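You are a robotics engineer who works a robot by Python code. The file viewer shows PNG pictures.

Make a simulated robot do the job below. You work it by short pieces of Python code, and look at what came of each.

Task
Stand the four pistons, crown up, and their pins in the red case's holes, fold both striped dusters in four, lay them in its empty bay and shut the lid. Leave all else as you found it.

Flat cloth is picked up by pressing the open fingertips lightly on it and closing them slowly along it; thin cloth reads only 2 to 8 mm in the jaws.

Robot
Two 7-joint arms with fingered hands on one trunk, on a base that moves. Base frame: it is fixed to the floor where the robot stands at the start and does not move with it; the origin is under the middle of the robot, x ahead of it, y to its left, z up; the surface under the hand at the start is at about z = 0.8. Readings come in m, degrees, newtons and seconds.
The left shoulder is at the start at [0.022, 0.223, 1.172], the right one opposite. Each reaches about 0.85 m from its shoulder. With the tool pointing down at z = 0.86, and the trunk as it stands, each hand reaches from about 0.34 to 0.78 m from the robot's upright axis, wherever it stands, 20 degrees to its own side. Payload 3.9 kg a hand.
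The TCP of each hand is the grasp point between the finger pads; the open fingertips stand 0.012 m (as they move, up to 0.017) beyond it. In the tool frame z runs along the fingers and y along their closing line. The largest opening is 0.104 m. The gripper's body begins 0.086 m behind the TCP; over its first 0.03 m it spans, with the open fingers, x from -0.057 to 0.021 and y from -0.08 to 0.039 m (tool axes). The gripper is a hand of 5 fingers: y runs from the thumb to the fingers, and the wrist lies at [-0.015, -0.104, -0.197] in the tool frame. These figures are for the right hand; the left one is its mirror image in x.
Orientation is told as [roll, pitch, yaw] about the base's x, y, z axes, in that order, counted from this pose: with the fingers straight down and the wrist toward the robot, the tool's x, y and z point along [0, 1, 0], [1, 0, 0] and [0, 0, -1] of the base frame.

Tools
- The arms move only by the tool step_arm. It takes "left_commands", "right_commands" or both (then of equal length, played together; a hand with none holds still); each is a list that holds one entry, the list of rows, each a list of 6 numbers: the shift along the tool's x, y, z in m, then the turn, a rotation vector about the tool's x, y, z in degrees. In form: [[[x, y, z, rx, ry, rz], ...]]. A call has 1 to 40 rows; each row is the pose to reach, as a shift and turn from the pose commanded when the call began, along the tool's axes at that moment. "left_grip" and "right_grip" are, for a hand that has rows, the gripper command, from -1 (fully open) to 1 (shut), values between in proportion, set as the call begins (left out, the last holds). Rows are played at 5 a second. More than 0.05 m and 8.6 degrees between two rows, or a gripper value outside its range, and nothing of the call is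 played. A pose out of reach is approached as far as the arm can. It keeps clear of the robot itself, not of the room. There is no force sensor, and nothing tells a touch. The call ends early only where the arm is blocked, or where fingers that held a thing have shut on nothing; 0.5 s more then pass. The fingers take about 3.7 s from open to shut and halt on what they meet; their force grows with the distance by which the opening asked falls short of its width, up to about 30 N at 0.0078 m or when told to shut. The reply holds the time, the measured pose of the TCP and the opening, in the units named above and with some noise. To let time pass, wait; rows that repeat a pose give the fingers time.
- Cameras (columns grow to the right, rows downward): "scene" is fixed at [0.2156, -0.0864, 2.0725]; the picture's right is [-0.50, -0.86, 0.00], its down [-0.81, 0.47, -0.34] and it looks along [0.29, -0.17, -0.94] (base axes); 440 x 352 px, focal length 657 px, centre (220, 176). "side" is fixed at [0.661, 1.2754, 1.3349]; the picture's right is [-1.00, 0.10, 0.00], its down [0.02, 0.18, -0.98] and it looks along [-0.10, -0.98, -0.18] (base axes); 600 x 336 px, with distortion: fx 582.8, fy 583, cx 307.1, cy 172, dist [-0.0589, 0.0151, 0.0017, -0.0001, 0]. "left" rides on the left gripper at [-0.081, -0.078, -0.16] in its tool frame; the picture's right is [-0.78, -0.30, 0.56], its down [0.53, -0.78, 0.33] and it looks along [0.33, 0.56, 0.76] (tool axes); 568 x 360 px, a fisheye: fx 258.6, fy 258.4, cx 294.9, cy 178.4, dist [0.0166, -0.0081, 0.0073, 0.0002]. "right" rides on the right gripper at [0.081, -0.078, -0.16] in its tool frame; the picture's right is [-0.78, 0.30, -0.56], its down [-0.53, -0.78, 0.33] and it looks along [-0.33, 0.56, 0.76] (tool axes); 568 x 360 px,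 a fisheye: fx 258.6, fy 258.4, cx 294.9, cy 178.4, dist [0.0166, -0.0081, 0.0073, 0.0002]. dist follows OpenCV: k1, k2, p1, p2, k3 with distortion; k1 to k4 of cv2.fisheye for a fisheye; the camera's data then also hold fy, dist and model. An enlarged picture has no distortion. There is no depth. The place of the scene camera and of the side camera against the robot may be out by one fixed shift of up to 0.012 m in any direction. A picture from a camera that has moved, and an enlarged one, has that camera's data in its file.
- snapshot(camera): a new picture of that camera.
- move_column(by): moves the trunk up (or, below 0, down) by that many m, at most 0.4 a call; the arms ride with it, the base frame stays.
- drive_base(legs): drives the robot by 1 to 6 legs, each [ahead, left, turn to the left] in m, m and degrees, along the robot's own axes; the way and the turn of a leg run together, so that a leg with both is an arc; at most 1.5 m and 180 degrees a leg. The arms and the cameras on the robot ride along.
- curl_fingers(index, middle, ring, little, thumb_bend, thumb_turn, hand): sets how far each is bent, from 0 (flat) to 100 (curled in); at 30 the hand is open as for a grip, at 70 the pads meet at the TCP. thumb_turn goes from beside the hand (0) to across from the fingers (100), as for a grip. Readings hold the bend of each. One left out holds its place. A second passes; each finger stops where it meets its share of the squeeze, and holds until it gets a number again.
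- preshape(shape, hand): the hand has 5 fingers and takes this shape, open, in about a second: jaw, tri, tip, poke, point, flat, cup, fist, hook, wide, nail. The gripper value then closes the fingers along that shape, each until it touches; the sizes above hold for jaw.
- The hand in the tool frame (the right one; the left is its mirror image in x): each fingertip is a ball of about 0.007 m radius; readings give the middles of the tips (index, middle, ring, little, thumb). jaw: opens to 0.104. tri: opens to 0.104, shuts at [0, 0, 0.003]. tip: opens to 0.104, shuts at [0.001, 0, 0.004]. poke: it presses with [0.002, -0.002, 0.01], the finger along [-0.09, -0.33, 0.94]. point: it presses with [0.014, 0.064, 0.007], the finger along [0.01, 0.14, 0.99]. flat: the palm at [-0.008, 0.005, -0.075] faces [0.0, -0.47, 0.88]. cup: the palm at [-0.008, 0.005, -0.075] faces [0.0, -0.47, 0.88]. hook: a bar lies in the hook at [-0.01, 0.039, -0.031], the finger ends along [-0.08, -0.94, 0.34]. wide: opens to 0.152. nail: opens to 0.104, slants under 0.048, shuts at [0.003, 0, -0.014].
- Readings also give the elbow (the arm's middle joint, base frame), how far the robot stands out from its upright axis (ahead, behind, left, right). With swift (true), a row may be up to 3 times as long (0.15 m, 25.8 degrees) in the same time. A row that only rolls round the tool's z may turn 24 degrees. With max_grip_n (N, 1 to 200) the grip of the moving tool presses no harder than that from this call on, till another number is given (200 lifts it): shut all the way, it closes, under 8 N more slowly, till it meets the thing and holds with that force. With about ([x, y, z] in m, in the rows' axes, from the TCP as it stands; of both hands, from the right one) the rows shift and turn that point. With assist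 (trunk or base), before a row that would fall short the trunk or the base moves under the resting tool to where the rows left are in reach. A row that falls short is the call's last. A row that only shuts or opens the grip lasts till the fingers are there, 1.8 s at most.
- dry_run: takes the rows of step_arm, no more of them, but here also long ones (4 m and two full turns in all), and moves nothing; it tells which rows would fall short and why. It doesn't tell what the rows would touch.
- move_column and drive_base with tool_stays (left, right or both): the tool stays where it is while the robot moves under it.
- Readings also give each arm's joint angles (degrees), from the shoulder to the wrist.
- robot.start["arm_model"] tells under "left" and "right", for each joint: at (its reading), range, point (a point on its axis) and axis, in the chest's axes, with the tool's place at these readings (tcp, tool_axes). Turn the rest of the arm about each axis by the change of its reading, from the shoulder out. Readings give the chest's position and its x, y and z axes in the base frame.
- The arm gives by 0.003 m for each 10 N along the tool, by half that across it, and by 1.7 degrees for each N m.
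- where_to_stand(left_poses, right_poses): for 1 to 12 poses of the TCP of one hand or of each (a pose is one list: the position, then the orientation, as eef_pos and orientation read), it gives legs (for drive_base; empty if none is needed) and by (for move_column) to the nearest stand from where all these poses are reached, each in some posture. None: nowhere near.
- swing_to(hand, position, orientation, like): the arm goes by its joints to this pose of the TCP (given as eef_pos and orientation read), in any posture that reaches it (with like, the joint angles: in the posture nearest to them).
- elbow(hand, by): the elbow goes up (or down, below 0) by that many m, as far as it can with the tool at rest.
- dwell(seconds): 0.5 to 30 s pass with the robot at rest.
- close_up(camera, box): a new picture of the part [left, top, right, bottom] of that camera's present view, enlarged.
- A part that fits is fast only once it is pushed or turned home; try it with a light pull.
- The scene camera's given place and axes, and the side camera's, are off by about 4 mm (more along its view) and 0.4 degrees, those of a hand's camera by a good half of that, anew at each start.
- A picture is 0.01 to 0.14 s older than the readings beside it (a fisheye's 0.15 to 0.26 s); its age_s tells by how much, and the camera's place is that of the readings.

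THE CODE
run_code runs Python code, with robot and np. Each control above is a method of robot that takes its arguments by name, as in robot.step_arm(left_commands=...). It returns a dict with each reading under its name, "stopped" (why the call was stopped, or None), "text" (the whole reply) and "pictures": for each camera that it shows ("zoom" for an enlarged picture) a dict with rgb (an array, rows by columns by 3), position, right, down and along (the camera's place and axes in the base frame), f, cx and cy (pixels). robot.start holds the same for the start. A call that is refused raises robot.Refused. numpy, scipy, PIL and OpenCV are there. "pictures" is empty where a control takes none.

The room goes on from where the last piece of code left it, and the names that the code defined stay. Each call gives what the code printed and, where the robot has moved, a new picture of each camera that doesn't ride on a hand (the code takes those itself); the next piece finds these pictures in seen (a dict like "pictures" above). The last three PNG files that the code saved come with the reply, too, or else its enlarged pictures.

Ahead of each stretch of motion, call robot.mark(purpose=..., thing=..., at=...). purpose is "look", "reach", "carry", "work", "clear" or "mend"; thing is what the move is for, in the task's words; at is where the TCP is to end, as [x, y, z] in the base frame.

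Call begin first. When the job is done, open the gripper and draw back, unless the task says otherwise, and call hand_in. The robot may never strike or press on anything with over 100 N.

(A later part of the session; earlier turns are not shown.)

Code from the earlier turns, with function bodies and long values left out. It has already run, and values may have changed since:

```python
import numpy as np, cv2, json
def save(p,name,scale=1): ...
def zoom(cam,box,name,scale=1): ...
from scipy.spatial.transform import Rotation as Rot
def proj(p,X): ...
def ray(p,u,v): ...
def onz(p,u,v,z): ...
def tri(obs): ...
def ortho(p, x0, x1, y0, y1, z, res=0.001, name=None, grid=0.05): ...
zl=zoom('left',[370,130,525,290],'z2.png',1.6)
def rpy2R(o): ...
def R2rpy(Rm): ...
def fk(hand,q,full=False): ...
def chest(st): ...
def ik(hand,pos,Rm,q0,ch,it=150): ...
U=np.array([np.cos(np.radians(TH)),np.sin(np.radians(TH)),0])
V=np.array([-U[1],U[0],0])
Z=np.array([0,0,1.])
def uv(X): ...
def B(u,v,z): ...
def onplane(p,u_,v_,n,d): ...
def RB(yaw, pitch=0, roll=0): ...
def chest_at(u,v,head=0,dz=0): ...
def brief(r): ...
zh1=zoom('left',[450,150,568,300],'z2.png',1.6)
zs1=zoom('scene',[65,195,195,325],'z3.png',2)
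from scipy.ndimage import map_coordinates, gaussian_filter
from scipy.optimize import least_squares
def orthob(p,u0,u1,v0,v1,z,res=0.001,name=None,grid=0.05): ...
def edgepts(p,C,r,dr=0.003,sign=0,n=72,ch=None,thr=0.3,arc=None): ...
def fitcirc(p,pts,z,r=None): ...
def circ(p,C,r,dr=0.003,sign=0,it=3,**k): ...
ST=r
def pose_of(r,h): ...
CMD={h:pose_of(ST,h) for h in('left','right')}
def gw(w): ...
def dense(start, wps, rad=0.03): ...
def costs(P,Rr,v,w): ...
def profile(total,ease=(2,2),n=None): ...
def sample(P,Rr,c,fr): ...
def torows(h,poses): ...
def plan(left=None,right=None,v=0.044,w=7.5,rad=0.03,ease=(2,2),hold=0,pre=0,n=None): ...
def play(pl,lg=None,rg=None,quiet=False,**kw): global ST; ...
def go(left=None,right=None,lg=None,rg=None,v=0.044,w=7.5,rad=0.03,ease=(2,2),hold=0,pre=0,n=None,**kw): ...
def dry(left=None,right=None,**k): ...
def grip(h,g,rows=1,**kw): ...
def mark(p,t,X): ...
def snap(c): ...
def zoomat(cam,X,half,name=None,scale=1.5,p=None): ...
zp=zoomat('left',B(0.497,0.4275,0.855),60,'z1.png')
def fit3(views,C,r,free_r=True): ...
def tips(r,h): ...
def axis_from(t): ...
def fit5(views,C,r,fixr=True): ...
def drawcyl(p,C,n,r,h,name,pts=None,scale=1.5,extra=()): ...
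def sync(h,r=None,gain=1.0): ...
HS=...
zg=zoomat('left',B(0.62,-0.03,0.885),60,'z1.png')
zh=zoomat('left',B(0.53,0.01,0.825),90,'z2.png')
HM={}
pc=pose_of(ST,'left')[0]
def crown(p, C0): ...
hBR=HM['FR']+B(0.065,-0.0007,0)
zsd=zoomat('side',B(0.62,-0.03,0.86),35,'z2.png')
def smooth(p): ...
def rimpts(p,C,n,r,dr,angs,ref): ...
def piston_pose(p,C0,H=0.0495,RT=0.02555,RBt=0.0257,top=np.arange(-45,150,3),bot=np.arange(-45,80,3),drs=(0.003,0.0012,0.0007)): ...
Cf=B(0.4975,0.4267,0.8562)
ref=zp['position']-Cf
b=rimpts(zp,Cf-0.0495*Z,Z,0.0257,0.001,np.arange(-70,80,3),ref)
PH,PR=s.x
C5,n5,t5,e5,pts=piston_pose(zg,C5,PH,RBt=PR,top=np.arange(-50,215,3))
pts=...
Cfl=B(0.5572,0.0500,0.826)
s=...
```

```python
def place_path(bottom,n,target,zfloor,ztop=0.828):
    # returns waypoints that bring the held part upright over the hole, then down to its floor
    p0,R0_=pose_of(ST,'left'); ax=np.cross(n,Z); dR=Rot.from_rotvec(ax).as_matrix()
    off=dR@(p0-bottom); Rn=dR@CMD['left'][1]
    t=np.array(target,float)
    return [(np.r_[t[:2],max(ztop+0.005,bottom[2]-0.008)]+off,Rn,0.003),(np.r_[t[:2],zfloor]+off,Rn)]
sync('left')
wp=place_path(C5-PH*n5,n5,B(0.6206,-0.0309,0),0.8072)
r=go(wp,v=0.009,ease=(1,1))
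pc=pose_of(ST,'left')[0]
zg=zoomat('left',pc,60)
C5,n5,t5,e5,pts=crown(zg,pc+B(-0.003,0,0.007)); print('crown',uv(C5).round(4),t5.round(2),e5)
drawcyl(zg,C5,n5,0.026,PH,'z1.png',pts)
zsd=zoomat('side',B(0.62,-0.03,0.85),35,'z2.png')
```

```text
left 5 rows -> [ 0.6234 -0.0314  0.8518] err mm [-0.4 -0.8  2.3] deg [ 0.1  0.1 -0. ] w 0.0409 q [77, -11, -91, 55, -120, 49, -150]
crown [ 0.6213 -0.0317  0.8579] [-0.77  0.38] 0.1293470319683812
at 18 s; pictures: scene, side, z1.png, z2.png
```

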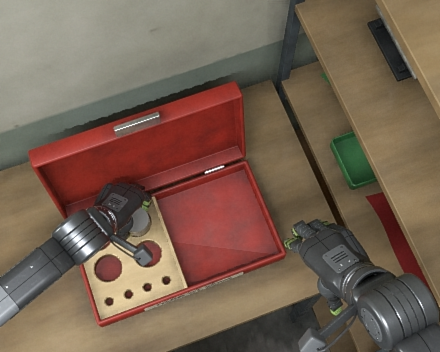

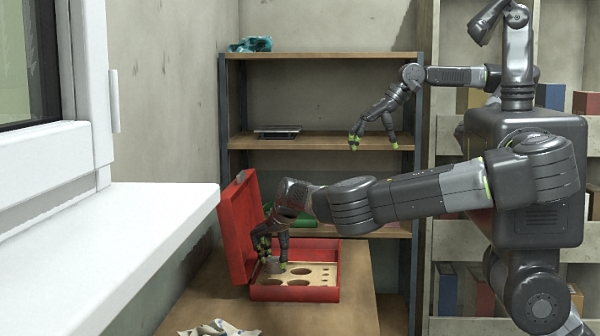

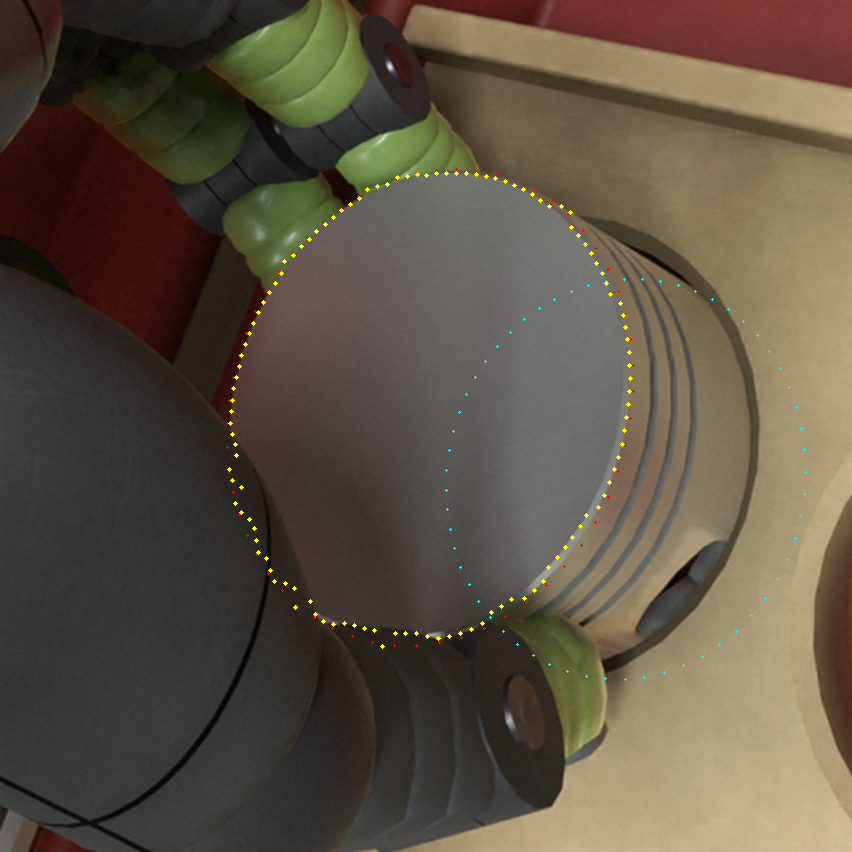

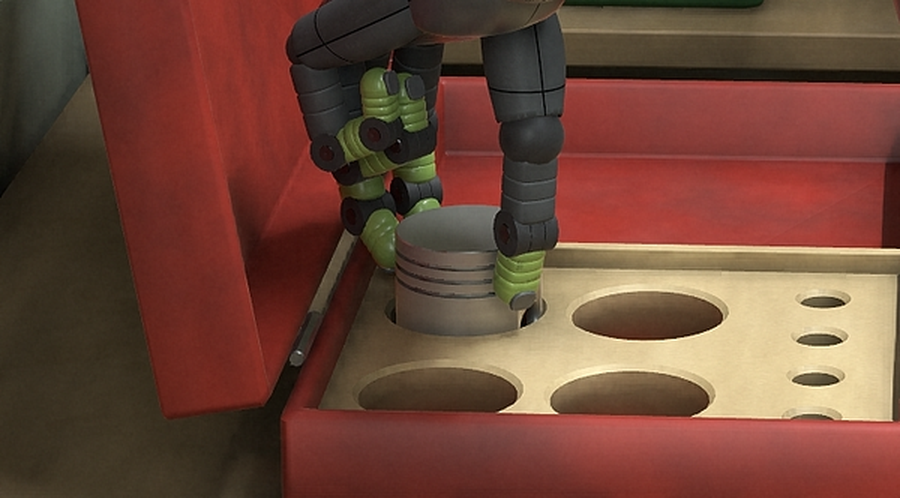

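```python
PIS=dict(A=(0.6197,0.5545),Bk=(0.618,0.472),C=(0.5367,0.5175))
def fetch_piston(name,key,yaw,hole,yaw2,prev):
    p0=uv(pose_of(ST,'left')[0])
    mark('clear',prev,B(p0[0],p0[1],0.9))
    grip('left',gw(0.070),rows=3,quiet=True); sync('left')
    Rg=RB(yaw); g=B(*PIS[key],0.848)+0.002*Rg[:,1]
    mark('reach',name,g)
    gu=uv(g)
    wp=[(B(p0[0]-0.003,p0[1],0.905),CMD['left'][1],0.025),(B(0.575,0.12,0.915),RB((yaw+yaw2)/2-10)),(B(gu[0],gu[1],0.915),Rg,0.035),(g,Rg)]
    r=go(wp,lg=gw(0.072),ease=(1.5,3))
    if r['stopped']: return
    r=grip('left',1,rows=1,max_grip_n=15); sync('left'); print(r['left_fingertips'])
    if not 0.035<r['left_width']<0.055: print('odd width'); return
    R2=RB(yaw2); h=B(HS[hole][0]+0.0058,HS[hole][1]-0.0015,0.886)+0.003*R2[:,1]; hu=uv(h)
    mark('carry',name,h-[0,0,0.035])
    wp=[(B(gu[0],gu[1],0.935),Rg,0.02),(B(0.57,0.16,0.93),RB((yaw+2*yaw2)/3)),(B(hu[0],hu[1],0.925),R2,0.015),(h,R2)]
    r=go(wp,ease=(2,3))
    return r
def look_piston():
    pc,Rm=pose_of(ST,'left'); zg=zoomat('left',pc,60)
    C,n,t,e,pts=crown(zg,pc-0.003*Rm[:,1]+[0,0,0.007])
    C,n,t,e,pts=piston_pose(zg,C,PH,RBt=PR,top=np.arange(-50,215,3),drs=(0.001,0.001,0.0007))
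    print('crown',uv(C).round(4),t.round(2),round(e,3),'bottom',uv(C-PH*n).round(4),'tcp',uv(pc).round(4))
    drawcyl(zg,C,n,0.026,PH,'z1.png',pts)
    zh=zoomat('left',B(0.53,0.01,0.825),90)
    d=[]
    for k in('p1','p2','p3','p4'):
        try:
            Ch,r_,e,_=circ(zh,B(HS[k][0]+0.0062,HS[k][1]-0.002,0.8265),0.008,0.001,1,ch=[0,1,0])
            print(k,(uv(Ch)[:2]-HS[k]).round(4),round(r_,4),round(e,5))
        except Exception as ex: print(k,'not seen')
    zoomat('side',pc-[0,0,0.025],35,'z2.png'); zoomat('scene',pc-[0,0,0.025],35,'z3.png',2)
    return C,n
r=fetch_piston('second piston','C',-10,'BL',-40,'first piston')
C5,n5=look_piston()
```

```text
left 18 rows -> [0.5411 0.5175 0.8474] err mm [ 2.4  0.3 -0.6] deg [ 0.3 -0.1 -0.5] w 0.0732 q [71, 76, -90, 115, -130, 43, -136]
left 1 rows -> [0.5412 0.5175 0.8471] err mm [ 2.5  0.3 -0.9] deg [ 0.3 -0.1 -0.5] w 0.0405 q [71, 76, -90, 115, -130, 43, -136]
[[-0.008, 0.0235, 0.0037], [0.0092, 0.0208, 0.004], [0.0252, -0.007, -0.0609], [0.0366, -0.007, -0.0666], [0.0004, -0.0374, 0.0034]]
left 17 rows -> [0.6268 0.0474 0.8867] err mm [ 3.1 -0.2  0.7] deg [-0.3  0.2  0.3] w 0.0396 q [81, 3, -90, 75, -123, 56, -140]
crown [0.6253 0.0501 0.8882] [-1.38  3.98] 0.295 bottom [0.6265 0.0467 0.8388] tcp [0.6268 0.0474 0.8867]
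p1 [ 0.0074 -0.0034] 0.0079 3e-05
p2 [ 0.0076 -0.0033] 0.0079 2e-05
p3 [ 0.0078 -0.0031] 0.0079 2e-05
p4 [ 0.0069 -0.0027] 0.0088 0.00024
at 31 s; pictures: scene, side, z1.png, z2.png, z3.png
```

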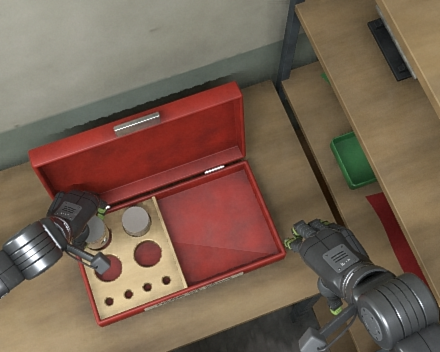

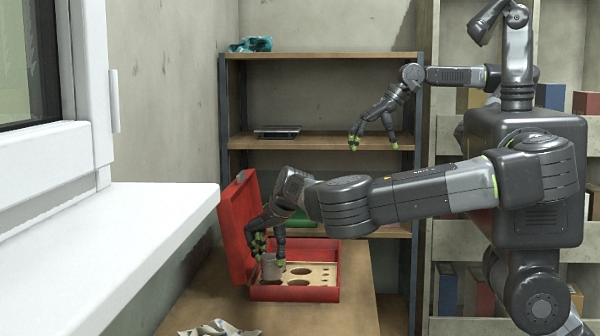

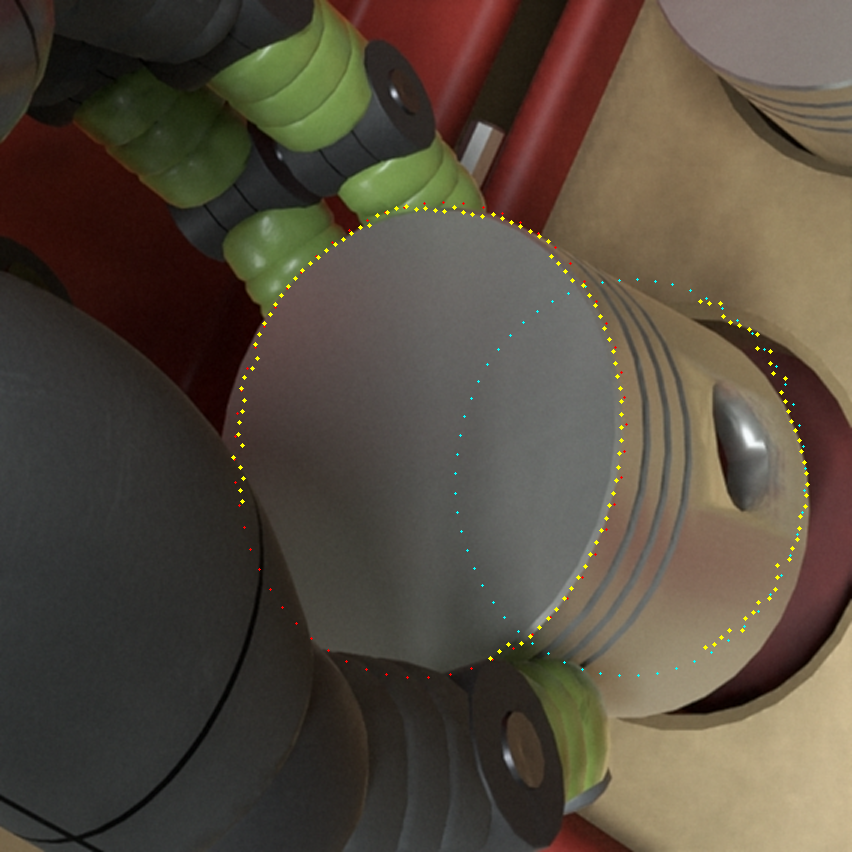

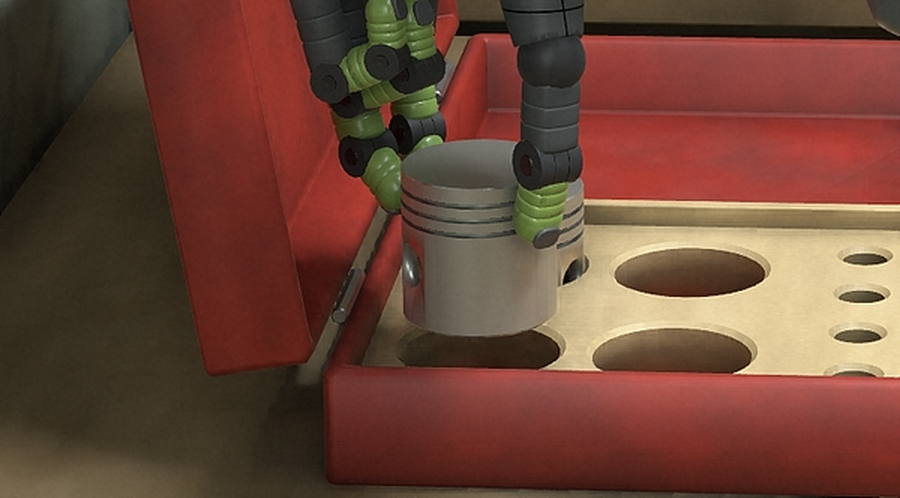

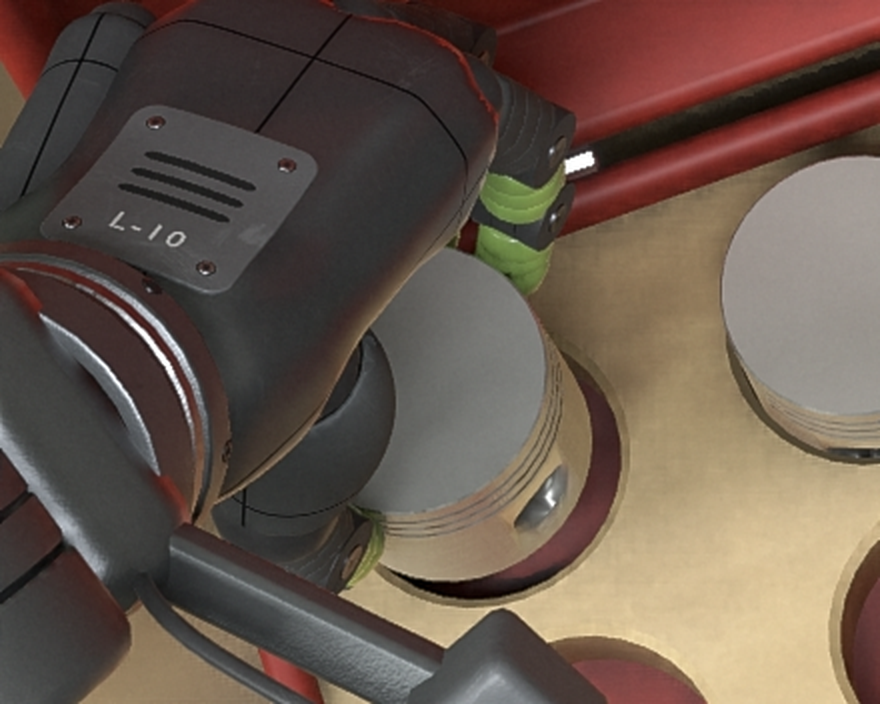

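```python
CH={h:CMD[h] for h in CMD}; HIST={h:[] for h in CMD}
def play(pl,lg=None,rg=None,quiet=False,free=True,**kw):
    global ST
    rows={h:torows(h,ps) for h,ps in pl.items()}
    args={h+'_commands':[rows[h]] for h in pl}
    if lg is not None: args['left_grip']=lg
    if rg is not None: args['right_grip']=rg
    r=robot.step_arm(**args,**kw); ST=r
    for h,ps in pl.items():
        m=pose_of(r,h); e=m[0]-ps[-1][0]; er=Rot.from_matrix(m[1]@ps[-1][1].T).as_rotvec(degrees=True)
        if r['stopped'] is None:
            CMD[h]=ps[-1]; l=np.array(rows[h][-1]); CH[h]=(CH[h][0]+CH[h][1]@l[:3],CH[h][1]@Rot.from_rotvec(l[3:],degrees=True).as_matrix())
            if free and np.linalg.norm(l[:3])>0.01: HIST[h].append((CH[h],m))
        else: CMD[h]=m; CH[h]=m; HIST[h]=[]
        if not quiet: print(h,len(ps),'rows ->',uv(m[0]).round(4),'err mm',(uv(e)*1000).round(1),'deg',er.round(1),'w',r[h+'_width'],'q',np.round(r[h+'_joint angles']).astype(int).tolist())
    if r['stopped']: print('STOPPED',r['stopped']); print(r['text'])
    return r
def sync(h,pos=True):
    m=pose_of(ST,h); H=HIST[h][-12:]+[(CH[h],m)]
    def res(x):
        Q=Rot.from_rotvec(x[3:]); o=[]
        for (cp,cr),(mp,mr) in H:
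            o+=list((Q.apply(cp-CH[h][0])+CH[h][0]+x[:3]-mp)/0.0007)+list((Q*Rot.from_matrix(cr@mr.T)).as_rotvec()/np.radians(0.25))
        return np.array(o)
    s=least_squares(res,np.zeros(6),loss='soft_l1',x_scale=0.001)
    CMD[h]=(m[0] if pos else CH[h][0]+s.x[:3],Rot.from_rotvec(s.x[3:]).as_matrix()@CH[h][1])
def resync(h):
    CMD[h]=pose_of(ST,h); CH[h]=CMD[h]; HIST[h]=[]
def look_piston():
    pc,Rm=pose_of(ST,'left'); zg=zoomat('left',pc,60); ft=np.array(ST['left_fingertips'])
    g=pc+Rm@np.array([0,ft[4,1]+0.0295,-0.007]); best=None
    for dx,dy in[(0,0),(0.002,0),(-0.002,0),(0,0.002),(0,-0.002)]:
        o=piston_pose(zg,g+Rm@np.array([dx,dy,0]),PH,RBt=PR,top=np.arange(-50,215,3),drs=(0.0025,0.001,0.001,0.0007))
        if best is None or o[3]<best[3]: best=o
    C,n,t,e,pts=best
    print('crown',uv(C).round(4),t.round(2),round(e,3),'bottom',uv(C-PH*n).round(4),'tcp',uv(pc).round(4))
    drawcyl(zg,C,n,0.026,PH,'z1.png',pts)
    zh=zoomat('left',B(0.53,0.01,0.825),90)
    for k in('p1','p2','p3','p4','FL','FR'):
        try:
            Ch,r_,e,_=circ(zh,B(HS[k][0]+0.007,HS[k][1]-0.0025,0.8265),0.008 if k[0]=='p' else 0.027,0.0012,1,ch=[0,1,0])
            print(k,(uv(Ch)[:2]-HS[k]).round(4),round(r_,4),round(e,5))
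        except Exception as ex: print(k,'not seen')
    zoomat('side',pc-[0,0,0.025],35,'z2.png'); zoomat('scene',pc-[0,0,0.025],35,'z3.png',2)
    return C,n
C5,n5=look_piston()
```

```text
crown [0.6212 0.0506 0.8953] [0.24 0.19] 0.037 bottom [0.621  0.0505 0.8458] tcp [0.6268 0.0474 0.8867]
p1 [ 0.0074 -0.0034] 0.0079 2e-05
p2 [ 0.0076 -0.0033] 0.0079 2e-05
p3 [ 0.0078 -0.0031] 0.0079 2e-05
p4 [ 0.008  -0.0029] 0.0079 2e-05
FL [ 0.0072 -0.0031] 0.0266 3e-05
FR [ 0.0077 -0.0025] 0.0267 3e-05
at 31 s; pictures: z1.png, z2.png, z3.png
```

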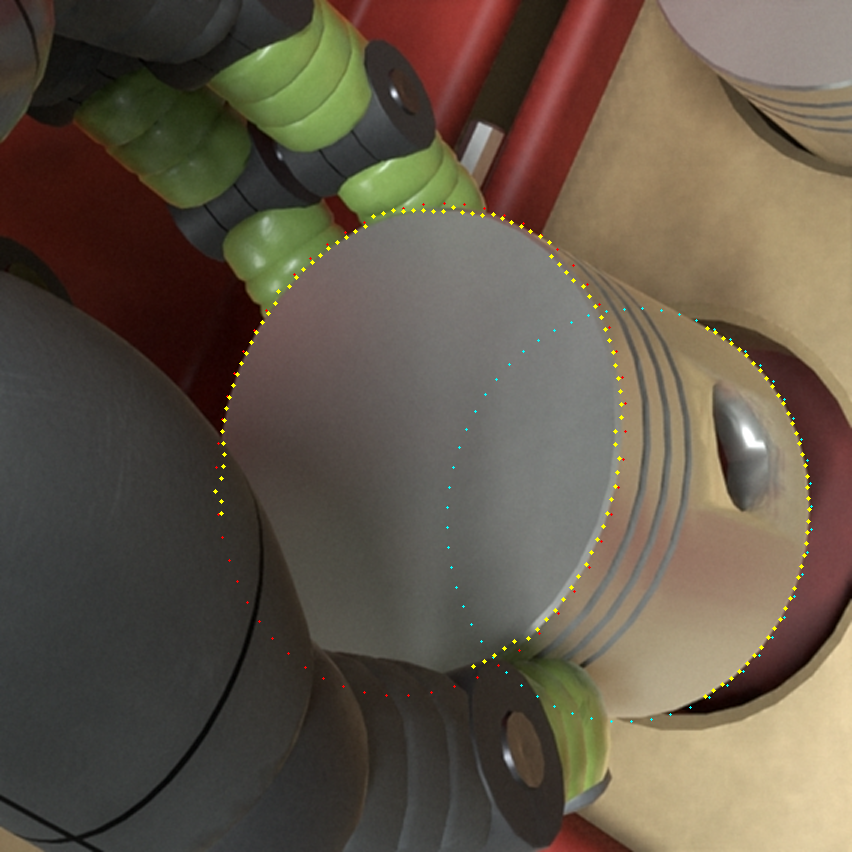

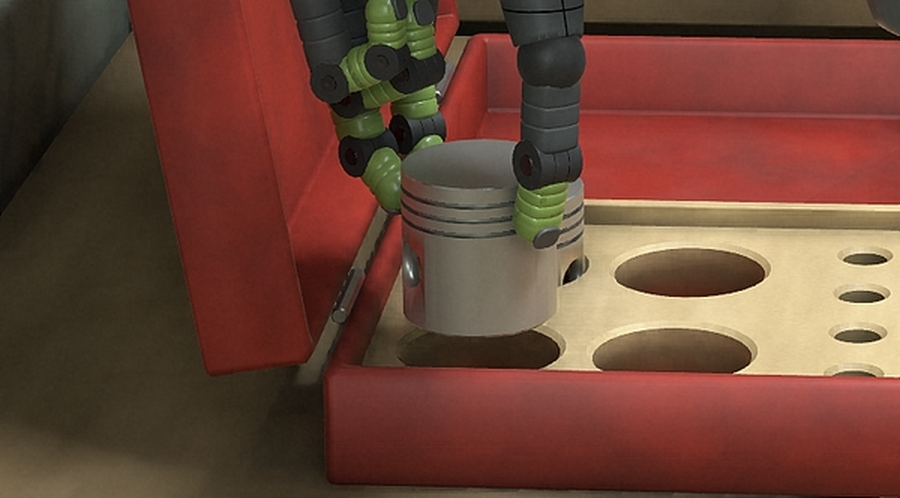

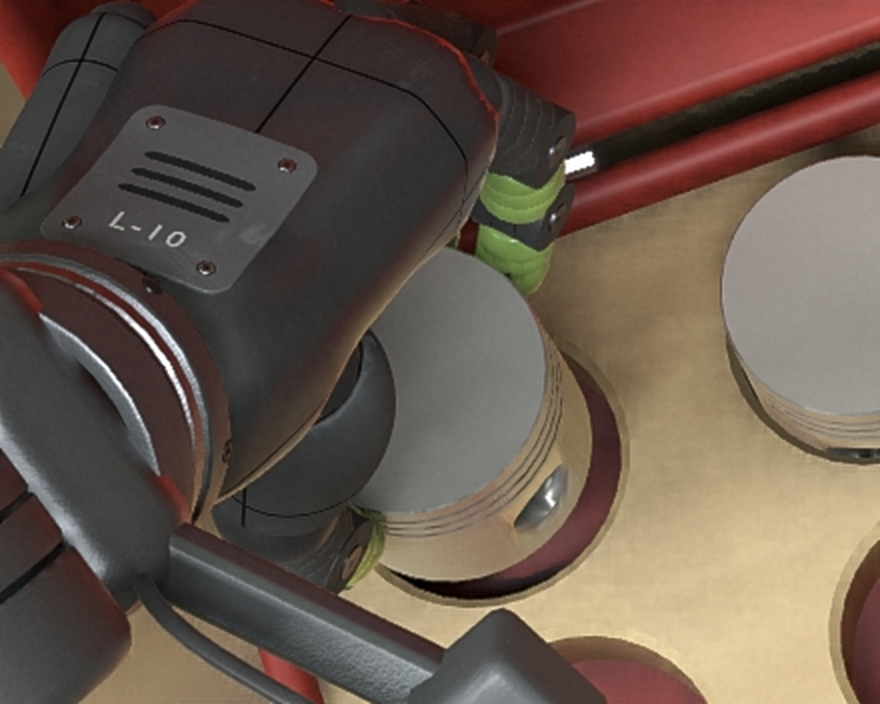

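```python
HREF={k:B(v[0]+0.006,v[1]-0.002,0.8265) for k,v in HS.items()}
HR=lambda k: 0.0079 if k[0]=='p' else 0.0268
def shifted(p,d):
    q=dict(p); q['position']=np.asarray(p['position'])+d; return q
def register(p,keys,d0=np.zeros(3),zprior=0.01,verbose=True):
    d=np.array(d0,float); d00=d.copy()
    for dr in(0.002,0.001,0.0007):
        q=shifted(p,d); obs=[]
        for k in keys:
            try:
                pts=edgepts(q,HREF[k],HR(k),dr,1,ch=[0,1,0])
                if len(pts)>20: obs.append((k,pts))
            except Exception: pass
        rays=[(k,np.array([ray(p,a,b) for a,b in pts])) for k,pts in obs]
        def res(x):
            o=np.asarray(p['position'])+x; out=[]
            for k,D in rays:
                P=o+D*((0.8265-o[2])/D[:,2])[:,None]; out.append((np.linalg.norm((P-HREF[k])[:,:2],axis=1)-HR(k))*1000)
            return np.r_[np.concatenate(out),(x[2]-d00[2])/zprior*0.1]
        s=least_squares(res,d,loss='cauchy',f_scale=0.1,x_scale=0.001); d=s.x
    if verbose: print('register',uv(d).round(4),'res',round(float(np.median(np.abs(s.fun))),3),[k for k,_ in obs])
    return d
dSC=register(zs1,list(HS),B(0.006,-0.002,0.0035))
zsc=zoomat('scene',B(0.57,0.01,0.83),65); register(zsc,['p1','p2','p3','p4','FR'],dSC)
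zh=zoomat('left',B(0.53,0.01,0.825),90); dL=register(zh,['p1','p2','p3','p4','FL','FR'],B(-0.0015,0.001,0))
zsd=zoomat('side',B(0.57,0.02,0.84),35)
save(zsd,'z1.png',1.6)
for k in HREF: print(k,(proj(zsd,HREF[k])*1.6).round(1))
```

```text
register [ 0.0061 -0.002   0.0032] res 0.052 ['p1', 'p2', 'p3', 'p4', 'BL', 'BR', 'FL', 'FR']
register [ 0.006  -0.002   0.0037] res 0.05 ['p1', 'p2', 'p3', 'p4', 'FR']
register [-0.0016  0.0013  0.0011] res 0.177 ['p1', 'p2', 'p3', 'p4', 'FL', 'FR']
p1 [711.8 365.4]
p2 [716.6 321. ]
p3 [721.5 278.7]
p4 [725.9 238.6]
BL [311.  335.1]
BR [342.7 247.3]
FL [516.8 340.3]
FR [537.3 251.9]
at 31 s; pictures: z1.png
```

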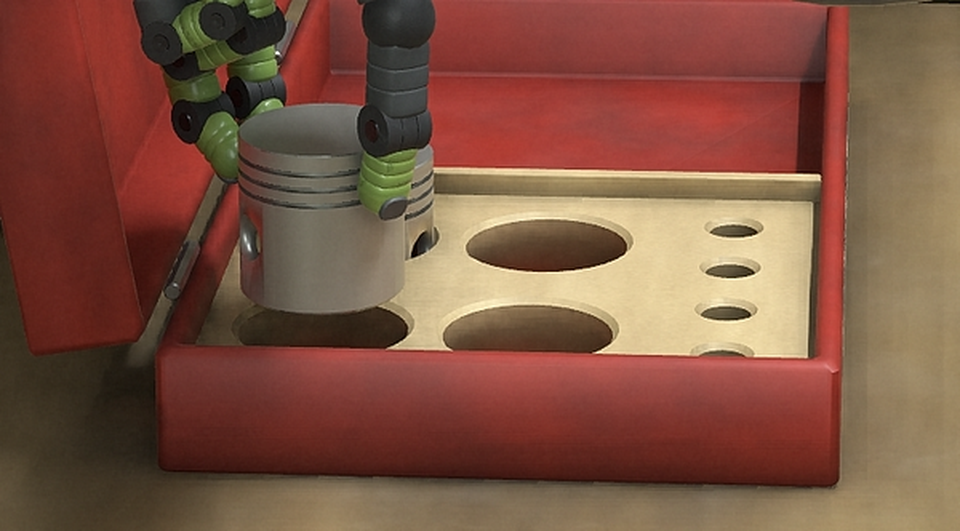

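```python
def moved(p,x):
    q=dict(p); Q=Rot.from_rotvec(x[3:]).as_matrix(); q['position']=np.asarray(p['position'])+x[:3]
    for k in('right','down','along'): q[k]=Q@np.asarray(p[k])
    return q
def register6(p,keys,x0=np.zeros(6),verbose=True):
    x=np.array(x0,float); x00=x.copy()
    for dr in(0.002,0.001,0.0007):
        q=moved(p,x); rays=[]
        for k in keys:
            try:
                pts=edgepts(q,HREF[k],HR(k),dr,1,ch=[0,1,0])
                if len(pts)>20: rays.append((k,np.array([ray(p,a,b) for a,b in pts])))
            except Exception: pass
        def res(x):
            o=np.asarray(p['position'])+x[:3]; Q=Rot.from_rotvec(x[3:]).as_matrix(); out=[]
            for k,D in rays:
                D=D@Q.T; P=o+D*((0.8265-o[2])/D[:,2])[:,None]; out.append((np.linalg.norm((P-HREF[k])[:,:2],axis=1)-HR(k))*1000)
            return np.r_[np.concatenate(out),(x[:3]-x00[:3])/0.002*0.1,(x[3:]-x00[3:])/0.005*0.1]
        s=least_squares(res,x,loss='cauchy',f_scale=0.1,x_scale=0.001); x=s.x
    if verbose: print('reg6',uv(x[:3]).round(4),np.degrees(uv(x[3:])).round(2),'res',round(float(np.median(np.abs(s.fun))),3),[k for k,_ in rays])
    return x
def apply6(p,x,X): return np.asarray(p['position'])+x[:3]+Rot.from_rotvec(x[3:]).apply(X-np.asarray(p['position']))
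xL=register6(zh,['p1','p2','p3','p4','FL','FR'],np.r_[dL,0,0,0])
bot=C5-PH*n5
print('hand cam: bottom - hole',(uv(apply6(zh,xL,bot)-HREF['BL'])*1000).round(1))
def scene_piston(Cr,n,top,botarc):
    z=shifted(zoomat('scene',Cr,35),dSC); ref=z['position']-Cr; ref[2]=0; C=Cr.copy()
    for dr in(0.002,0.001,0.0007):
        a=rimpts(z,C,n,0.02555,dr,top,ref); Cn,_,e=fitcirc(z,a,C[2],0.02555); C=Cn
    drawcyl(z,C,n,0.026,PH,'z3.png',a,2)
    return C,e
Cs,e=scene_piston(apply6(zh,xL,C5),n5,np.arange(-30,175,3),None)
print('scene: bottom - hole',(uv(Cs-PH*n5-HREF['BL'])*1000).round(1),e)
```

```text
reg6 [-0.0028  0.0014  0.0009] [-0.04 -0.33 -0.31] res 0.064 ['p1', 'p2', 'p3', 'p4', 'FL', 'FR']
hand cam: bottom - hole [-2.2  2.1 20.8]
scene: bottom - hole [-3.   1.5 20.8] 0.00022795311568982526
at 31 s; pictures: z3.png
```

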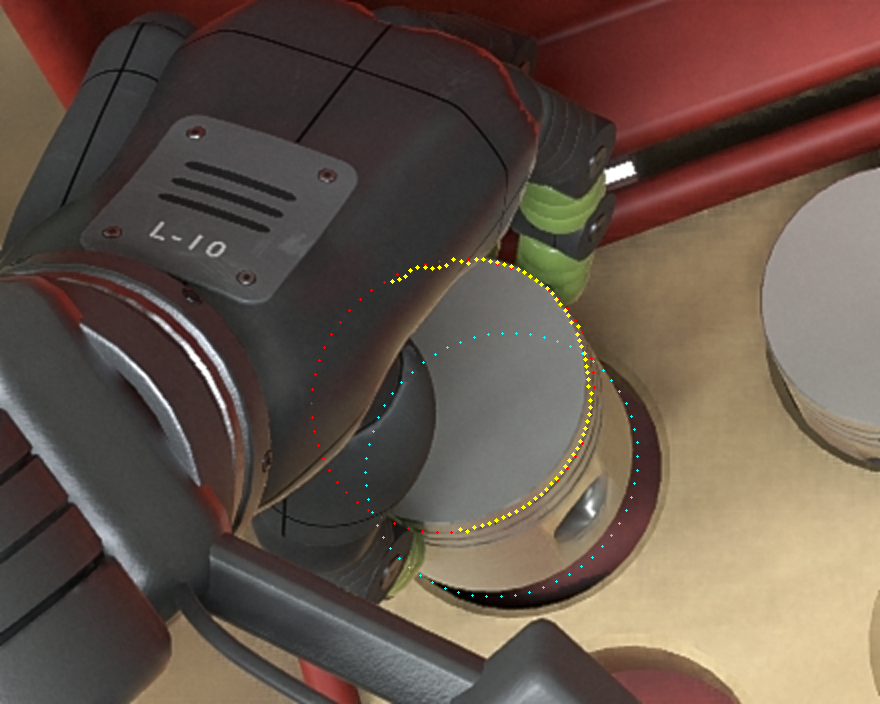

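```python
def seat(C,n,H,delta,zfloor=0.8078,v=0.009):
    sync('left'); bot=C-H*n
    wp=place_path(bot,n,bot-B(delta[0],delta[1],0),zfloor)
    return go(wp,v=v,ease=(1,1),free=False)
def check_piston():
    pc,Rm=pose_of(ST,'left'); zg=zoomat('left',pc,60); ft=np.array(ST['left_fingertips'])
    C,n,t,e,pts=crown(zg,pc+Rm@np.array([0,ft[4,1]+0.0295,-0.0075])); print('crown',uv(C).round(4),t.round(2),round(e,3))
    drawcyl(zg,C,n,0.026,PH,'z1.png',pts); zoomat('side',pc-[0,0,0.01],35,'z2.png'); return C
r=seat(C5,n5,PH,(-0.0014,0.0021)); check_piston()
```

```text
left 6 rows -> [0.6283 0.0446 0.8506] err mm [ 0.2 -0.5  1.9] deg [ 0.1 -0.  -0.1] w 0.0397 q [78, 2, -92, 71, -126, 52, -140]
crown [0.624  0.0471 0.8502] [-98.3  -11.52] 0.171
at 33 s; pictures: scene, side, z1.png, z2.png
```

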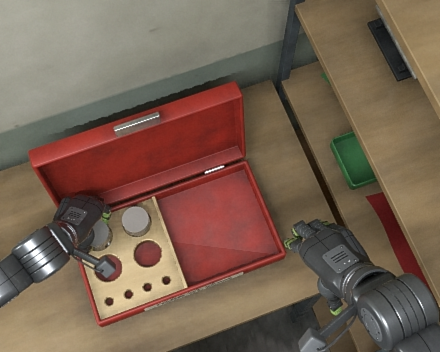

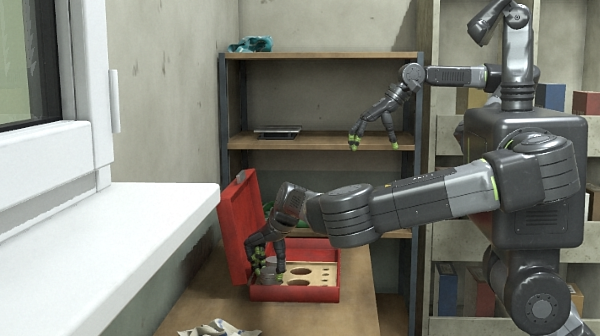

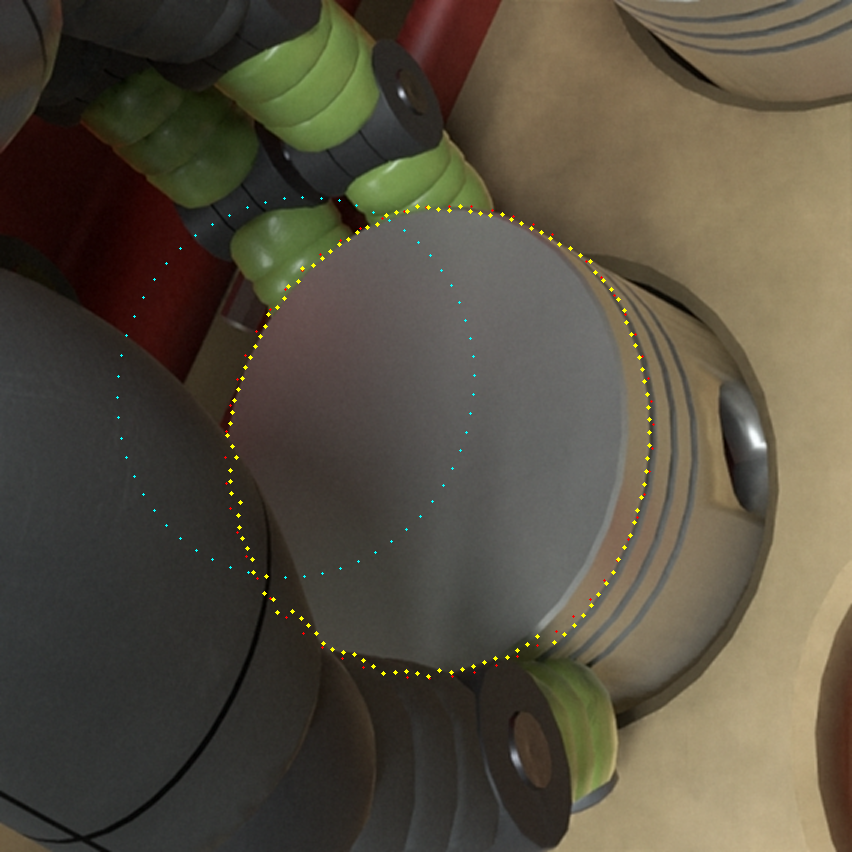

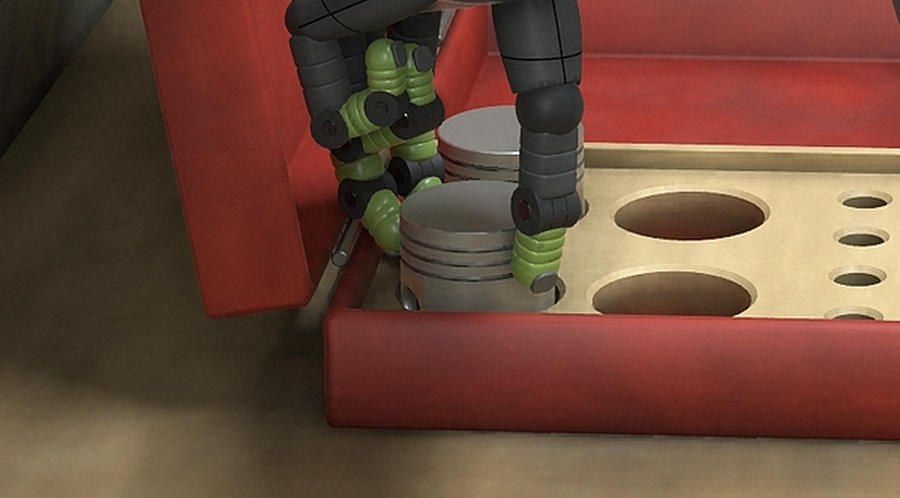

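```python
def fetch_piston(name,key,yaw,hole,yaw2,prev):
    p0=uv(pose_of(ST,'left')[0])
    mark('clear',prev,B(p0[0],p0[1],0.9))
    grip('left',gw(0.070),rows=3,quiet=True); sync('left')
    Rg=RB(yaw); g=B(*PIS[key],0.848)+0.0015*Rg[:,1]
    mark('reach',name,g)
    gu=uv(g)
    wp=[(B(p0[0]-0.002,p0[1],0.91),CMD['left'][1],0.025),(B(0.575,0.16,0.915),RB((yaw+yaw2)/2-5)),(B(gu[0],gu[1],0.915),Rg,0.035),(g,Rg)]
    r=go(wp,lg=gw(0.072),ease=(1.5,3))
    if r['stopped']: return
    r=grip('left',1,rows=1,max_grip_n=15); sync('left'); print(r['left_fingertips'])
    if not 0.035<r['left_width']<0.055: print('odd width'); return
    R2=RB(yaw2); h=HREF[hole]+[0,0,0.0595]-(r['left_fingertips'][4][1]+0.0300)*R2[:,1]; hu=uv(h)
    mark('carry',name,h-[0,0,0.035])
    wp=[(B(gu[0],gu[1],0.935),Rg,0.02),(B(0.56,0.2,0.935),RB((yaw+2*yaw2)/3)),(B(hu[0],hu[1],0.93),R2,0.015),(h,R2)]
    r=go(wp,ease=(2,3))
    return r
def measure_piston(hole,keys):
    pc,Rm=pose_of(ST,'left'); zg=zoomat('left',pc,60); ft=np.array(ST['left_fingertips'])
    g=pc+Rm@np.array([0,ft[4,1]+0.0295,-0.007]); best=None
    for dx,dy in[(0,0),(0.002,0),(-0.002,0),(0,0.002),(0,-0.002)]:
        o=piston_pose(zg,g+Rm@np.array([dx,dy,0]),PH,RBt=PR,top=np.arange(-50,215,3),drs=(0.0025,0.001,0.001,0.0007))
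        if best is None or o[3]<best[3]: best=o
    C,n,t,e,pts=best
    print('crown',uv(C).round(4),t.round(2),round(e,3),'bottom',uv(C-PH*n).round(4),'tcp',uv(pc).round(4))
    zh=zoomat('left',B(0.50,0.01,0.825),90); d=register(zh,keys,B(-0.001,0.001,0)); x=register6(zh,keys,np.r_[d,0,0,0])
    bot=C-PH*n; print('bottom - hole: raw',(uv(bot-HREF[hole])*1000).round(1),'shifted',(uv(bot+d-HREF[hole])*1000).round(1),'6dof',(uv(apply6(zh,x,bot)-HREF[hole])*1000).round(1))
    drawcyl(moved(zg,x),apply6(zh,x,C),n,0.026,PH,'z1.png',pts,extra=[(HREF[hole],Z,0.0268,(0,255,0))])
    zoomat('side',pc-[0,0,0.025],35,'z2.png'); zz=shifted(zoomat('scene',pc-[0,0,0.025],35),dSC)
    drawcyl(zz,apply6(zh,x,C),n,0.0256,PH,'z3.png',None,2)
    return C,n,uv(apply6(zh,x,bot)-HREF[hole])
r=fetch_piston('third piston','Bk',-10,'FR',-55,'second piston')
C5,n5,dd=measure_piston('FR',['p1','p2','p3','p4'])
```

```text
left 15 rows -> [0.6209 0.4732 0.8467] err mm [ 1.4  1.4 -1.3] deg [ 0.3  0.3 -0.1] w 0.0737 q [74, 60, -89, 101, -127, 48, -136]
left 1 rows -> [0.6208 0.473  0.8468] err mm [ 1.4  1.3 -1.2] deg [ 0.4  0.3 -0.1] w 0.0415 q [74, 60, -89, 101, -127, 48, -136]
[[-0.0092, 0.0247, 0.0036], [0.0088, 0.0236, 0.003], [0.0252, -0.0069, -0.0608], [0.0359, -0.0076, -0.0667], [0.0002, -0.0343, 0.0022]]
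left 17 rows -> [ 0.5606 -0.0335  0.8884] err mm [2.6 0.4 2.4] deg [-0.2  0.1  0.2] w 0.0413 q [81, -6, -92, 73, -118, 53, -148]
crown [ 0.5568 -0.031   0.8971] [0.53 0.62] 0.04 bottom [ 0.5564 -0.0315  0.8476] tcp [ 0.5606 -0.0335  0.8884]
register [-0.0039 -0.0002 -0.0001] res 0.233 ['p1', 'p2', 'p3', 'p4']
reg6 [0.0012 0.001  0.0024] [-0.02  1.72  0.23] res 0.051 ['p1', 'p2', 'p3', 'p4']
bottom - hole: raw [ 0.8 -1.1 21.1] shifted [-3.2 -1.3 21. ] 6dof [-4.   0.3 20.4]
at 46 s; pictures: scene, side, z1.png, z2.png, z3.png
```

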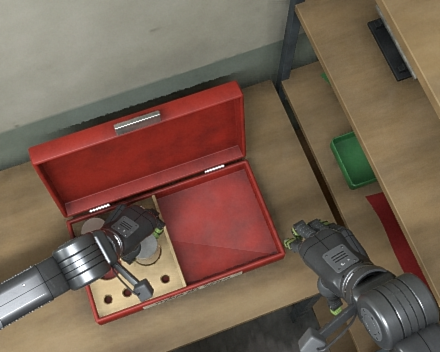

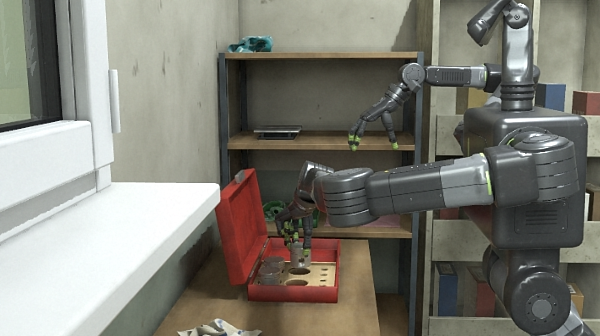

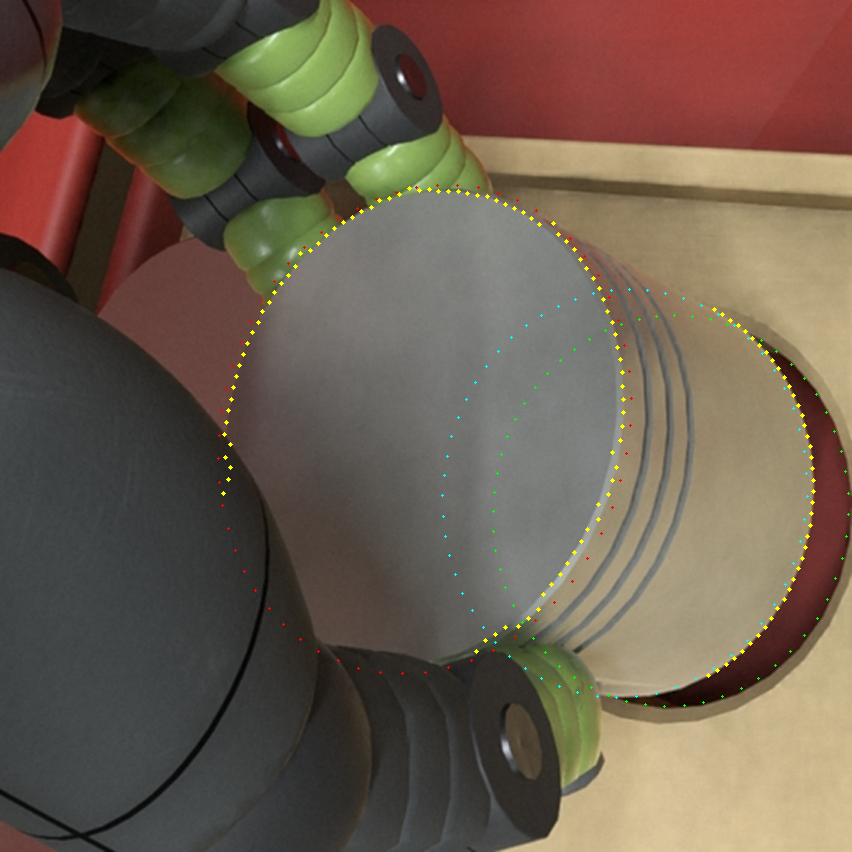

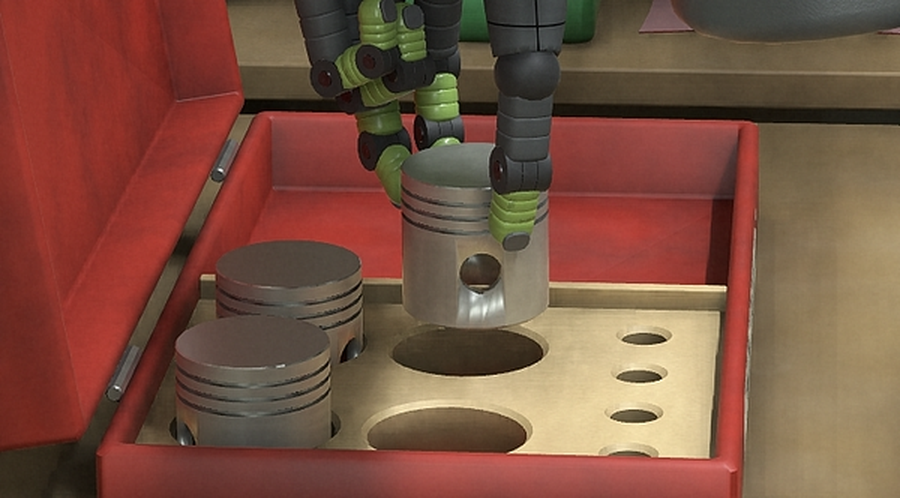

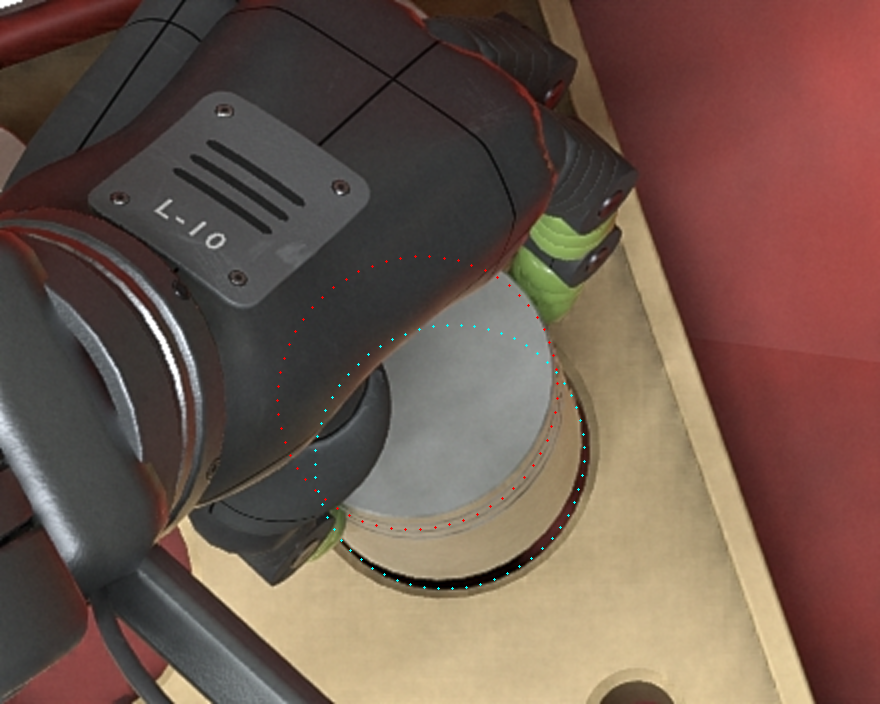

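```python
def refit_case(keys,name=None):
    global HREF
    z=shifted(zoomat('scene',B(0.54,0.01,0.83),55),dSC); cen=B(0.55,0.01,0.8265); x=np.zeros(3)
    tf=lambda X,x: cen+Rot.from_euler('z',x[2]).apply(X-cen)+[x[0],x[1],0]
    for dr in(0.005,0.003,0.0012,0.0007):
        obs=[]
        for k in keys:
            pts=edgepts(z,tf(HREF[k],x),HR(k),min(dr,0.005),1,ch=[0,1,0]); obs.append((k,np.array([onz(z,a,b,0.8265) for a,b in pts])))
        s=least_squares(lambda x:np.concatenate([(np.linalg.norm((P-tf(HREF[k],x))[:,:2],axis=1)-HR(k))*1000 for k,P in obs]),x,loss='cauchy',f_scale=0.15,x_scale=[.001,.001,.01]); x=s.x
    print('case moved',uv([x[0],x[1],0]).round(4),np.degrees(x[2]).round(2),'res',np.median(np.abs(s.fun)).round(3))
    HREF={k:tf(X,x) for k,X in HREF.items()}
    if name: drawcyl(z,HREF['FR'],Z,0.0268,0,name,None,2,extra=[(HREF[k],Z,HR(k),(0,255,0)) for k in HREF])
refit_case(['p1','p2','p4'],'z2.png')
pc,Rm=pose_of(ST,'left')
zh=zoomat('left',B(0.50,0.01,0.825),90); d=register(zh,['p1','p2','p3','p4'],B(-0.001,0.001,0))
bot=C5-PH*n5; print('bottom - hole: raw',(uv(bot-HREF['FR'])*1000).round(1),'shifted',(uv(bot+d-HREF['FR'])*1000).round(1))
zz=shifted(zoomat('scene',pc-[0,0,0.025],35),dSC); drawcyl(zz,C5+d,n5,0.0256,PH,'z3.png',None,2,extra=[(HREF['FR'],Z,0.0268,(0,255,0))])
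```

```text
case moved [0.0037 0.0003 0.    ] -0.59 res 0.032
register [-0.0019  0.002   0.0011] res 0.158 ['p1', 'p2', 'p3', 'p4']
bottom - hole: raw [-2.5 -1.4 21.1] shifted [-4.5  0.7 22.2]
at 46 s; pictures: z2.png, z3.png
```

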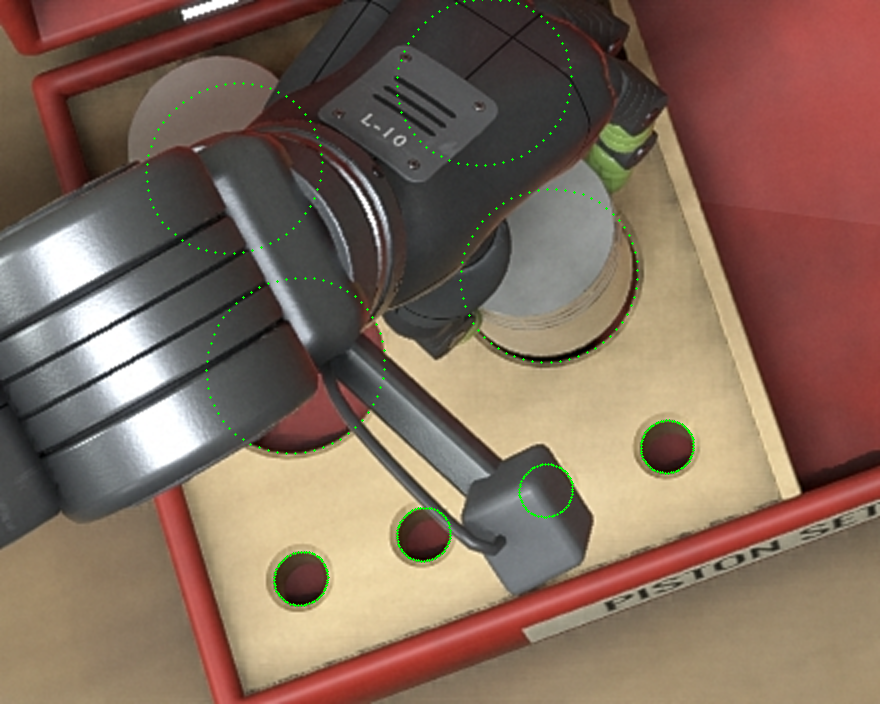

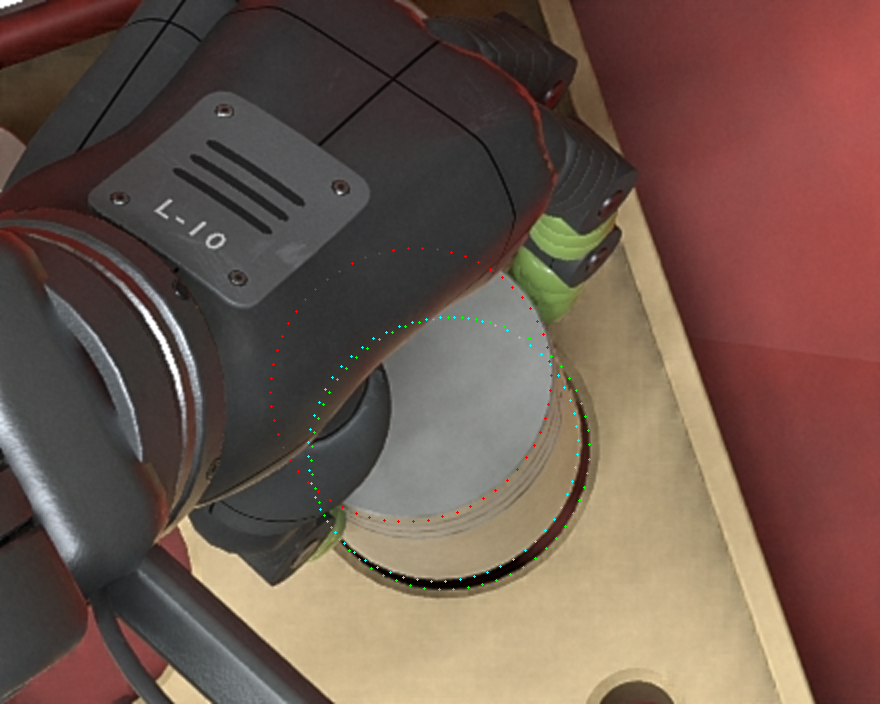

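```python
r=seat(C5,n5,PH,(-0.0036,0.0002),zfloor=0.808)
pc,Rm=pose_of(ST,'left'); zoomat('left',pc,60,'z1.png'); zoomat('side',pc-[0,0,0.01],35,'z2.png'); print(r['left_fingertips'])
refit_case(['p1','p2','p4'])
```

```text
left 6 rows -> [ 0.5631 -0.0344  0.8502] err mm [-0.8 -0.2  1.4] deg [-0.1 -0.2 -0. ] w 0.0409 q [78, -7, -95, 70, -121, 49, -148]
[[-0.0108, 0.0247, 0.0041], [0.0101, 0.0217, 0.0037], [0.0252, -0.004, -0.0649], [0.0365, -0.005, -0.0717], [-0.0006, -0.0348, 0.0031]]
case moved [-0.  0.  0.] -0.0 res 0.034
at 47 s; pictures: scene, side, z1.png, z2.png
```

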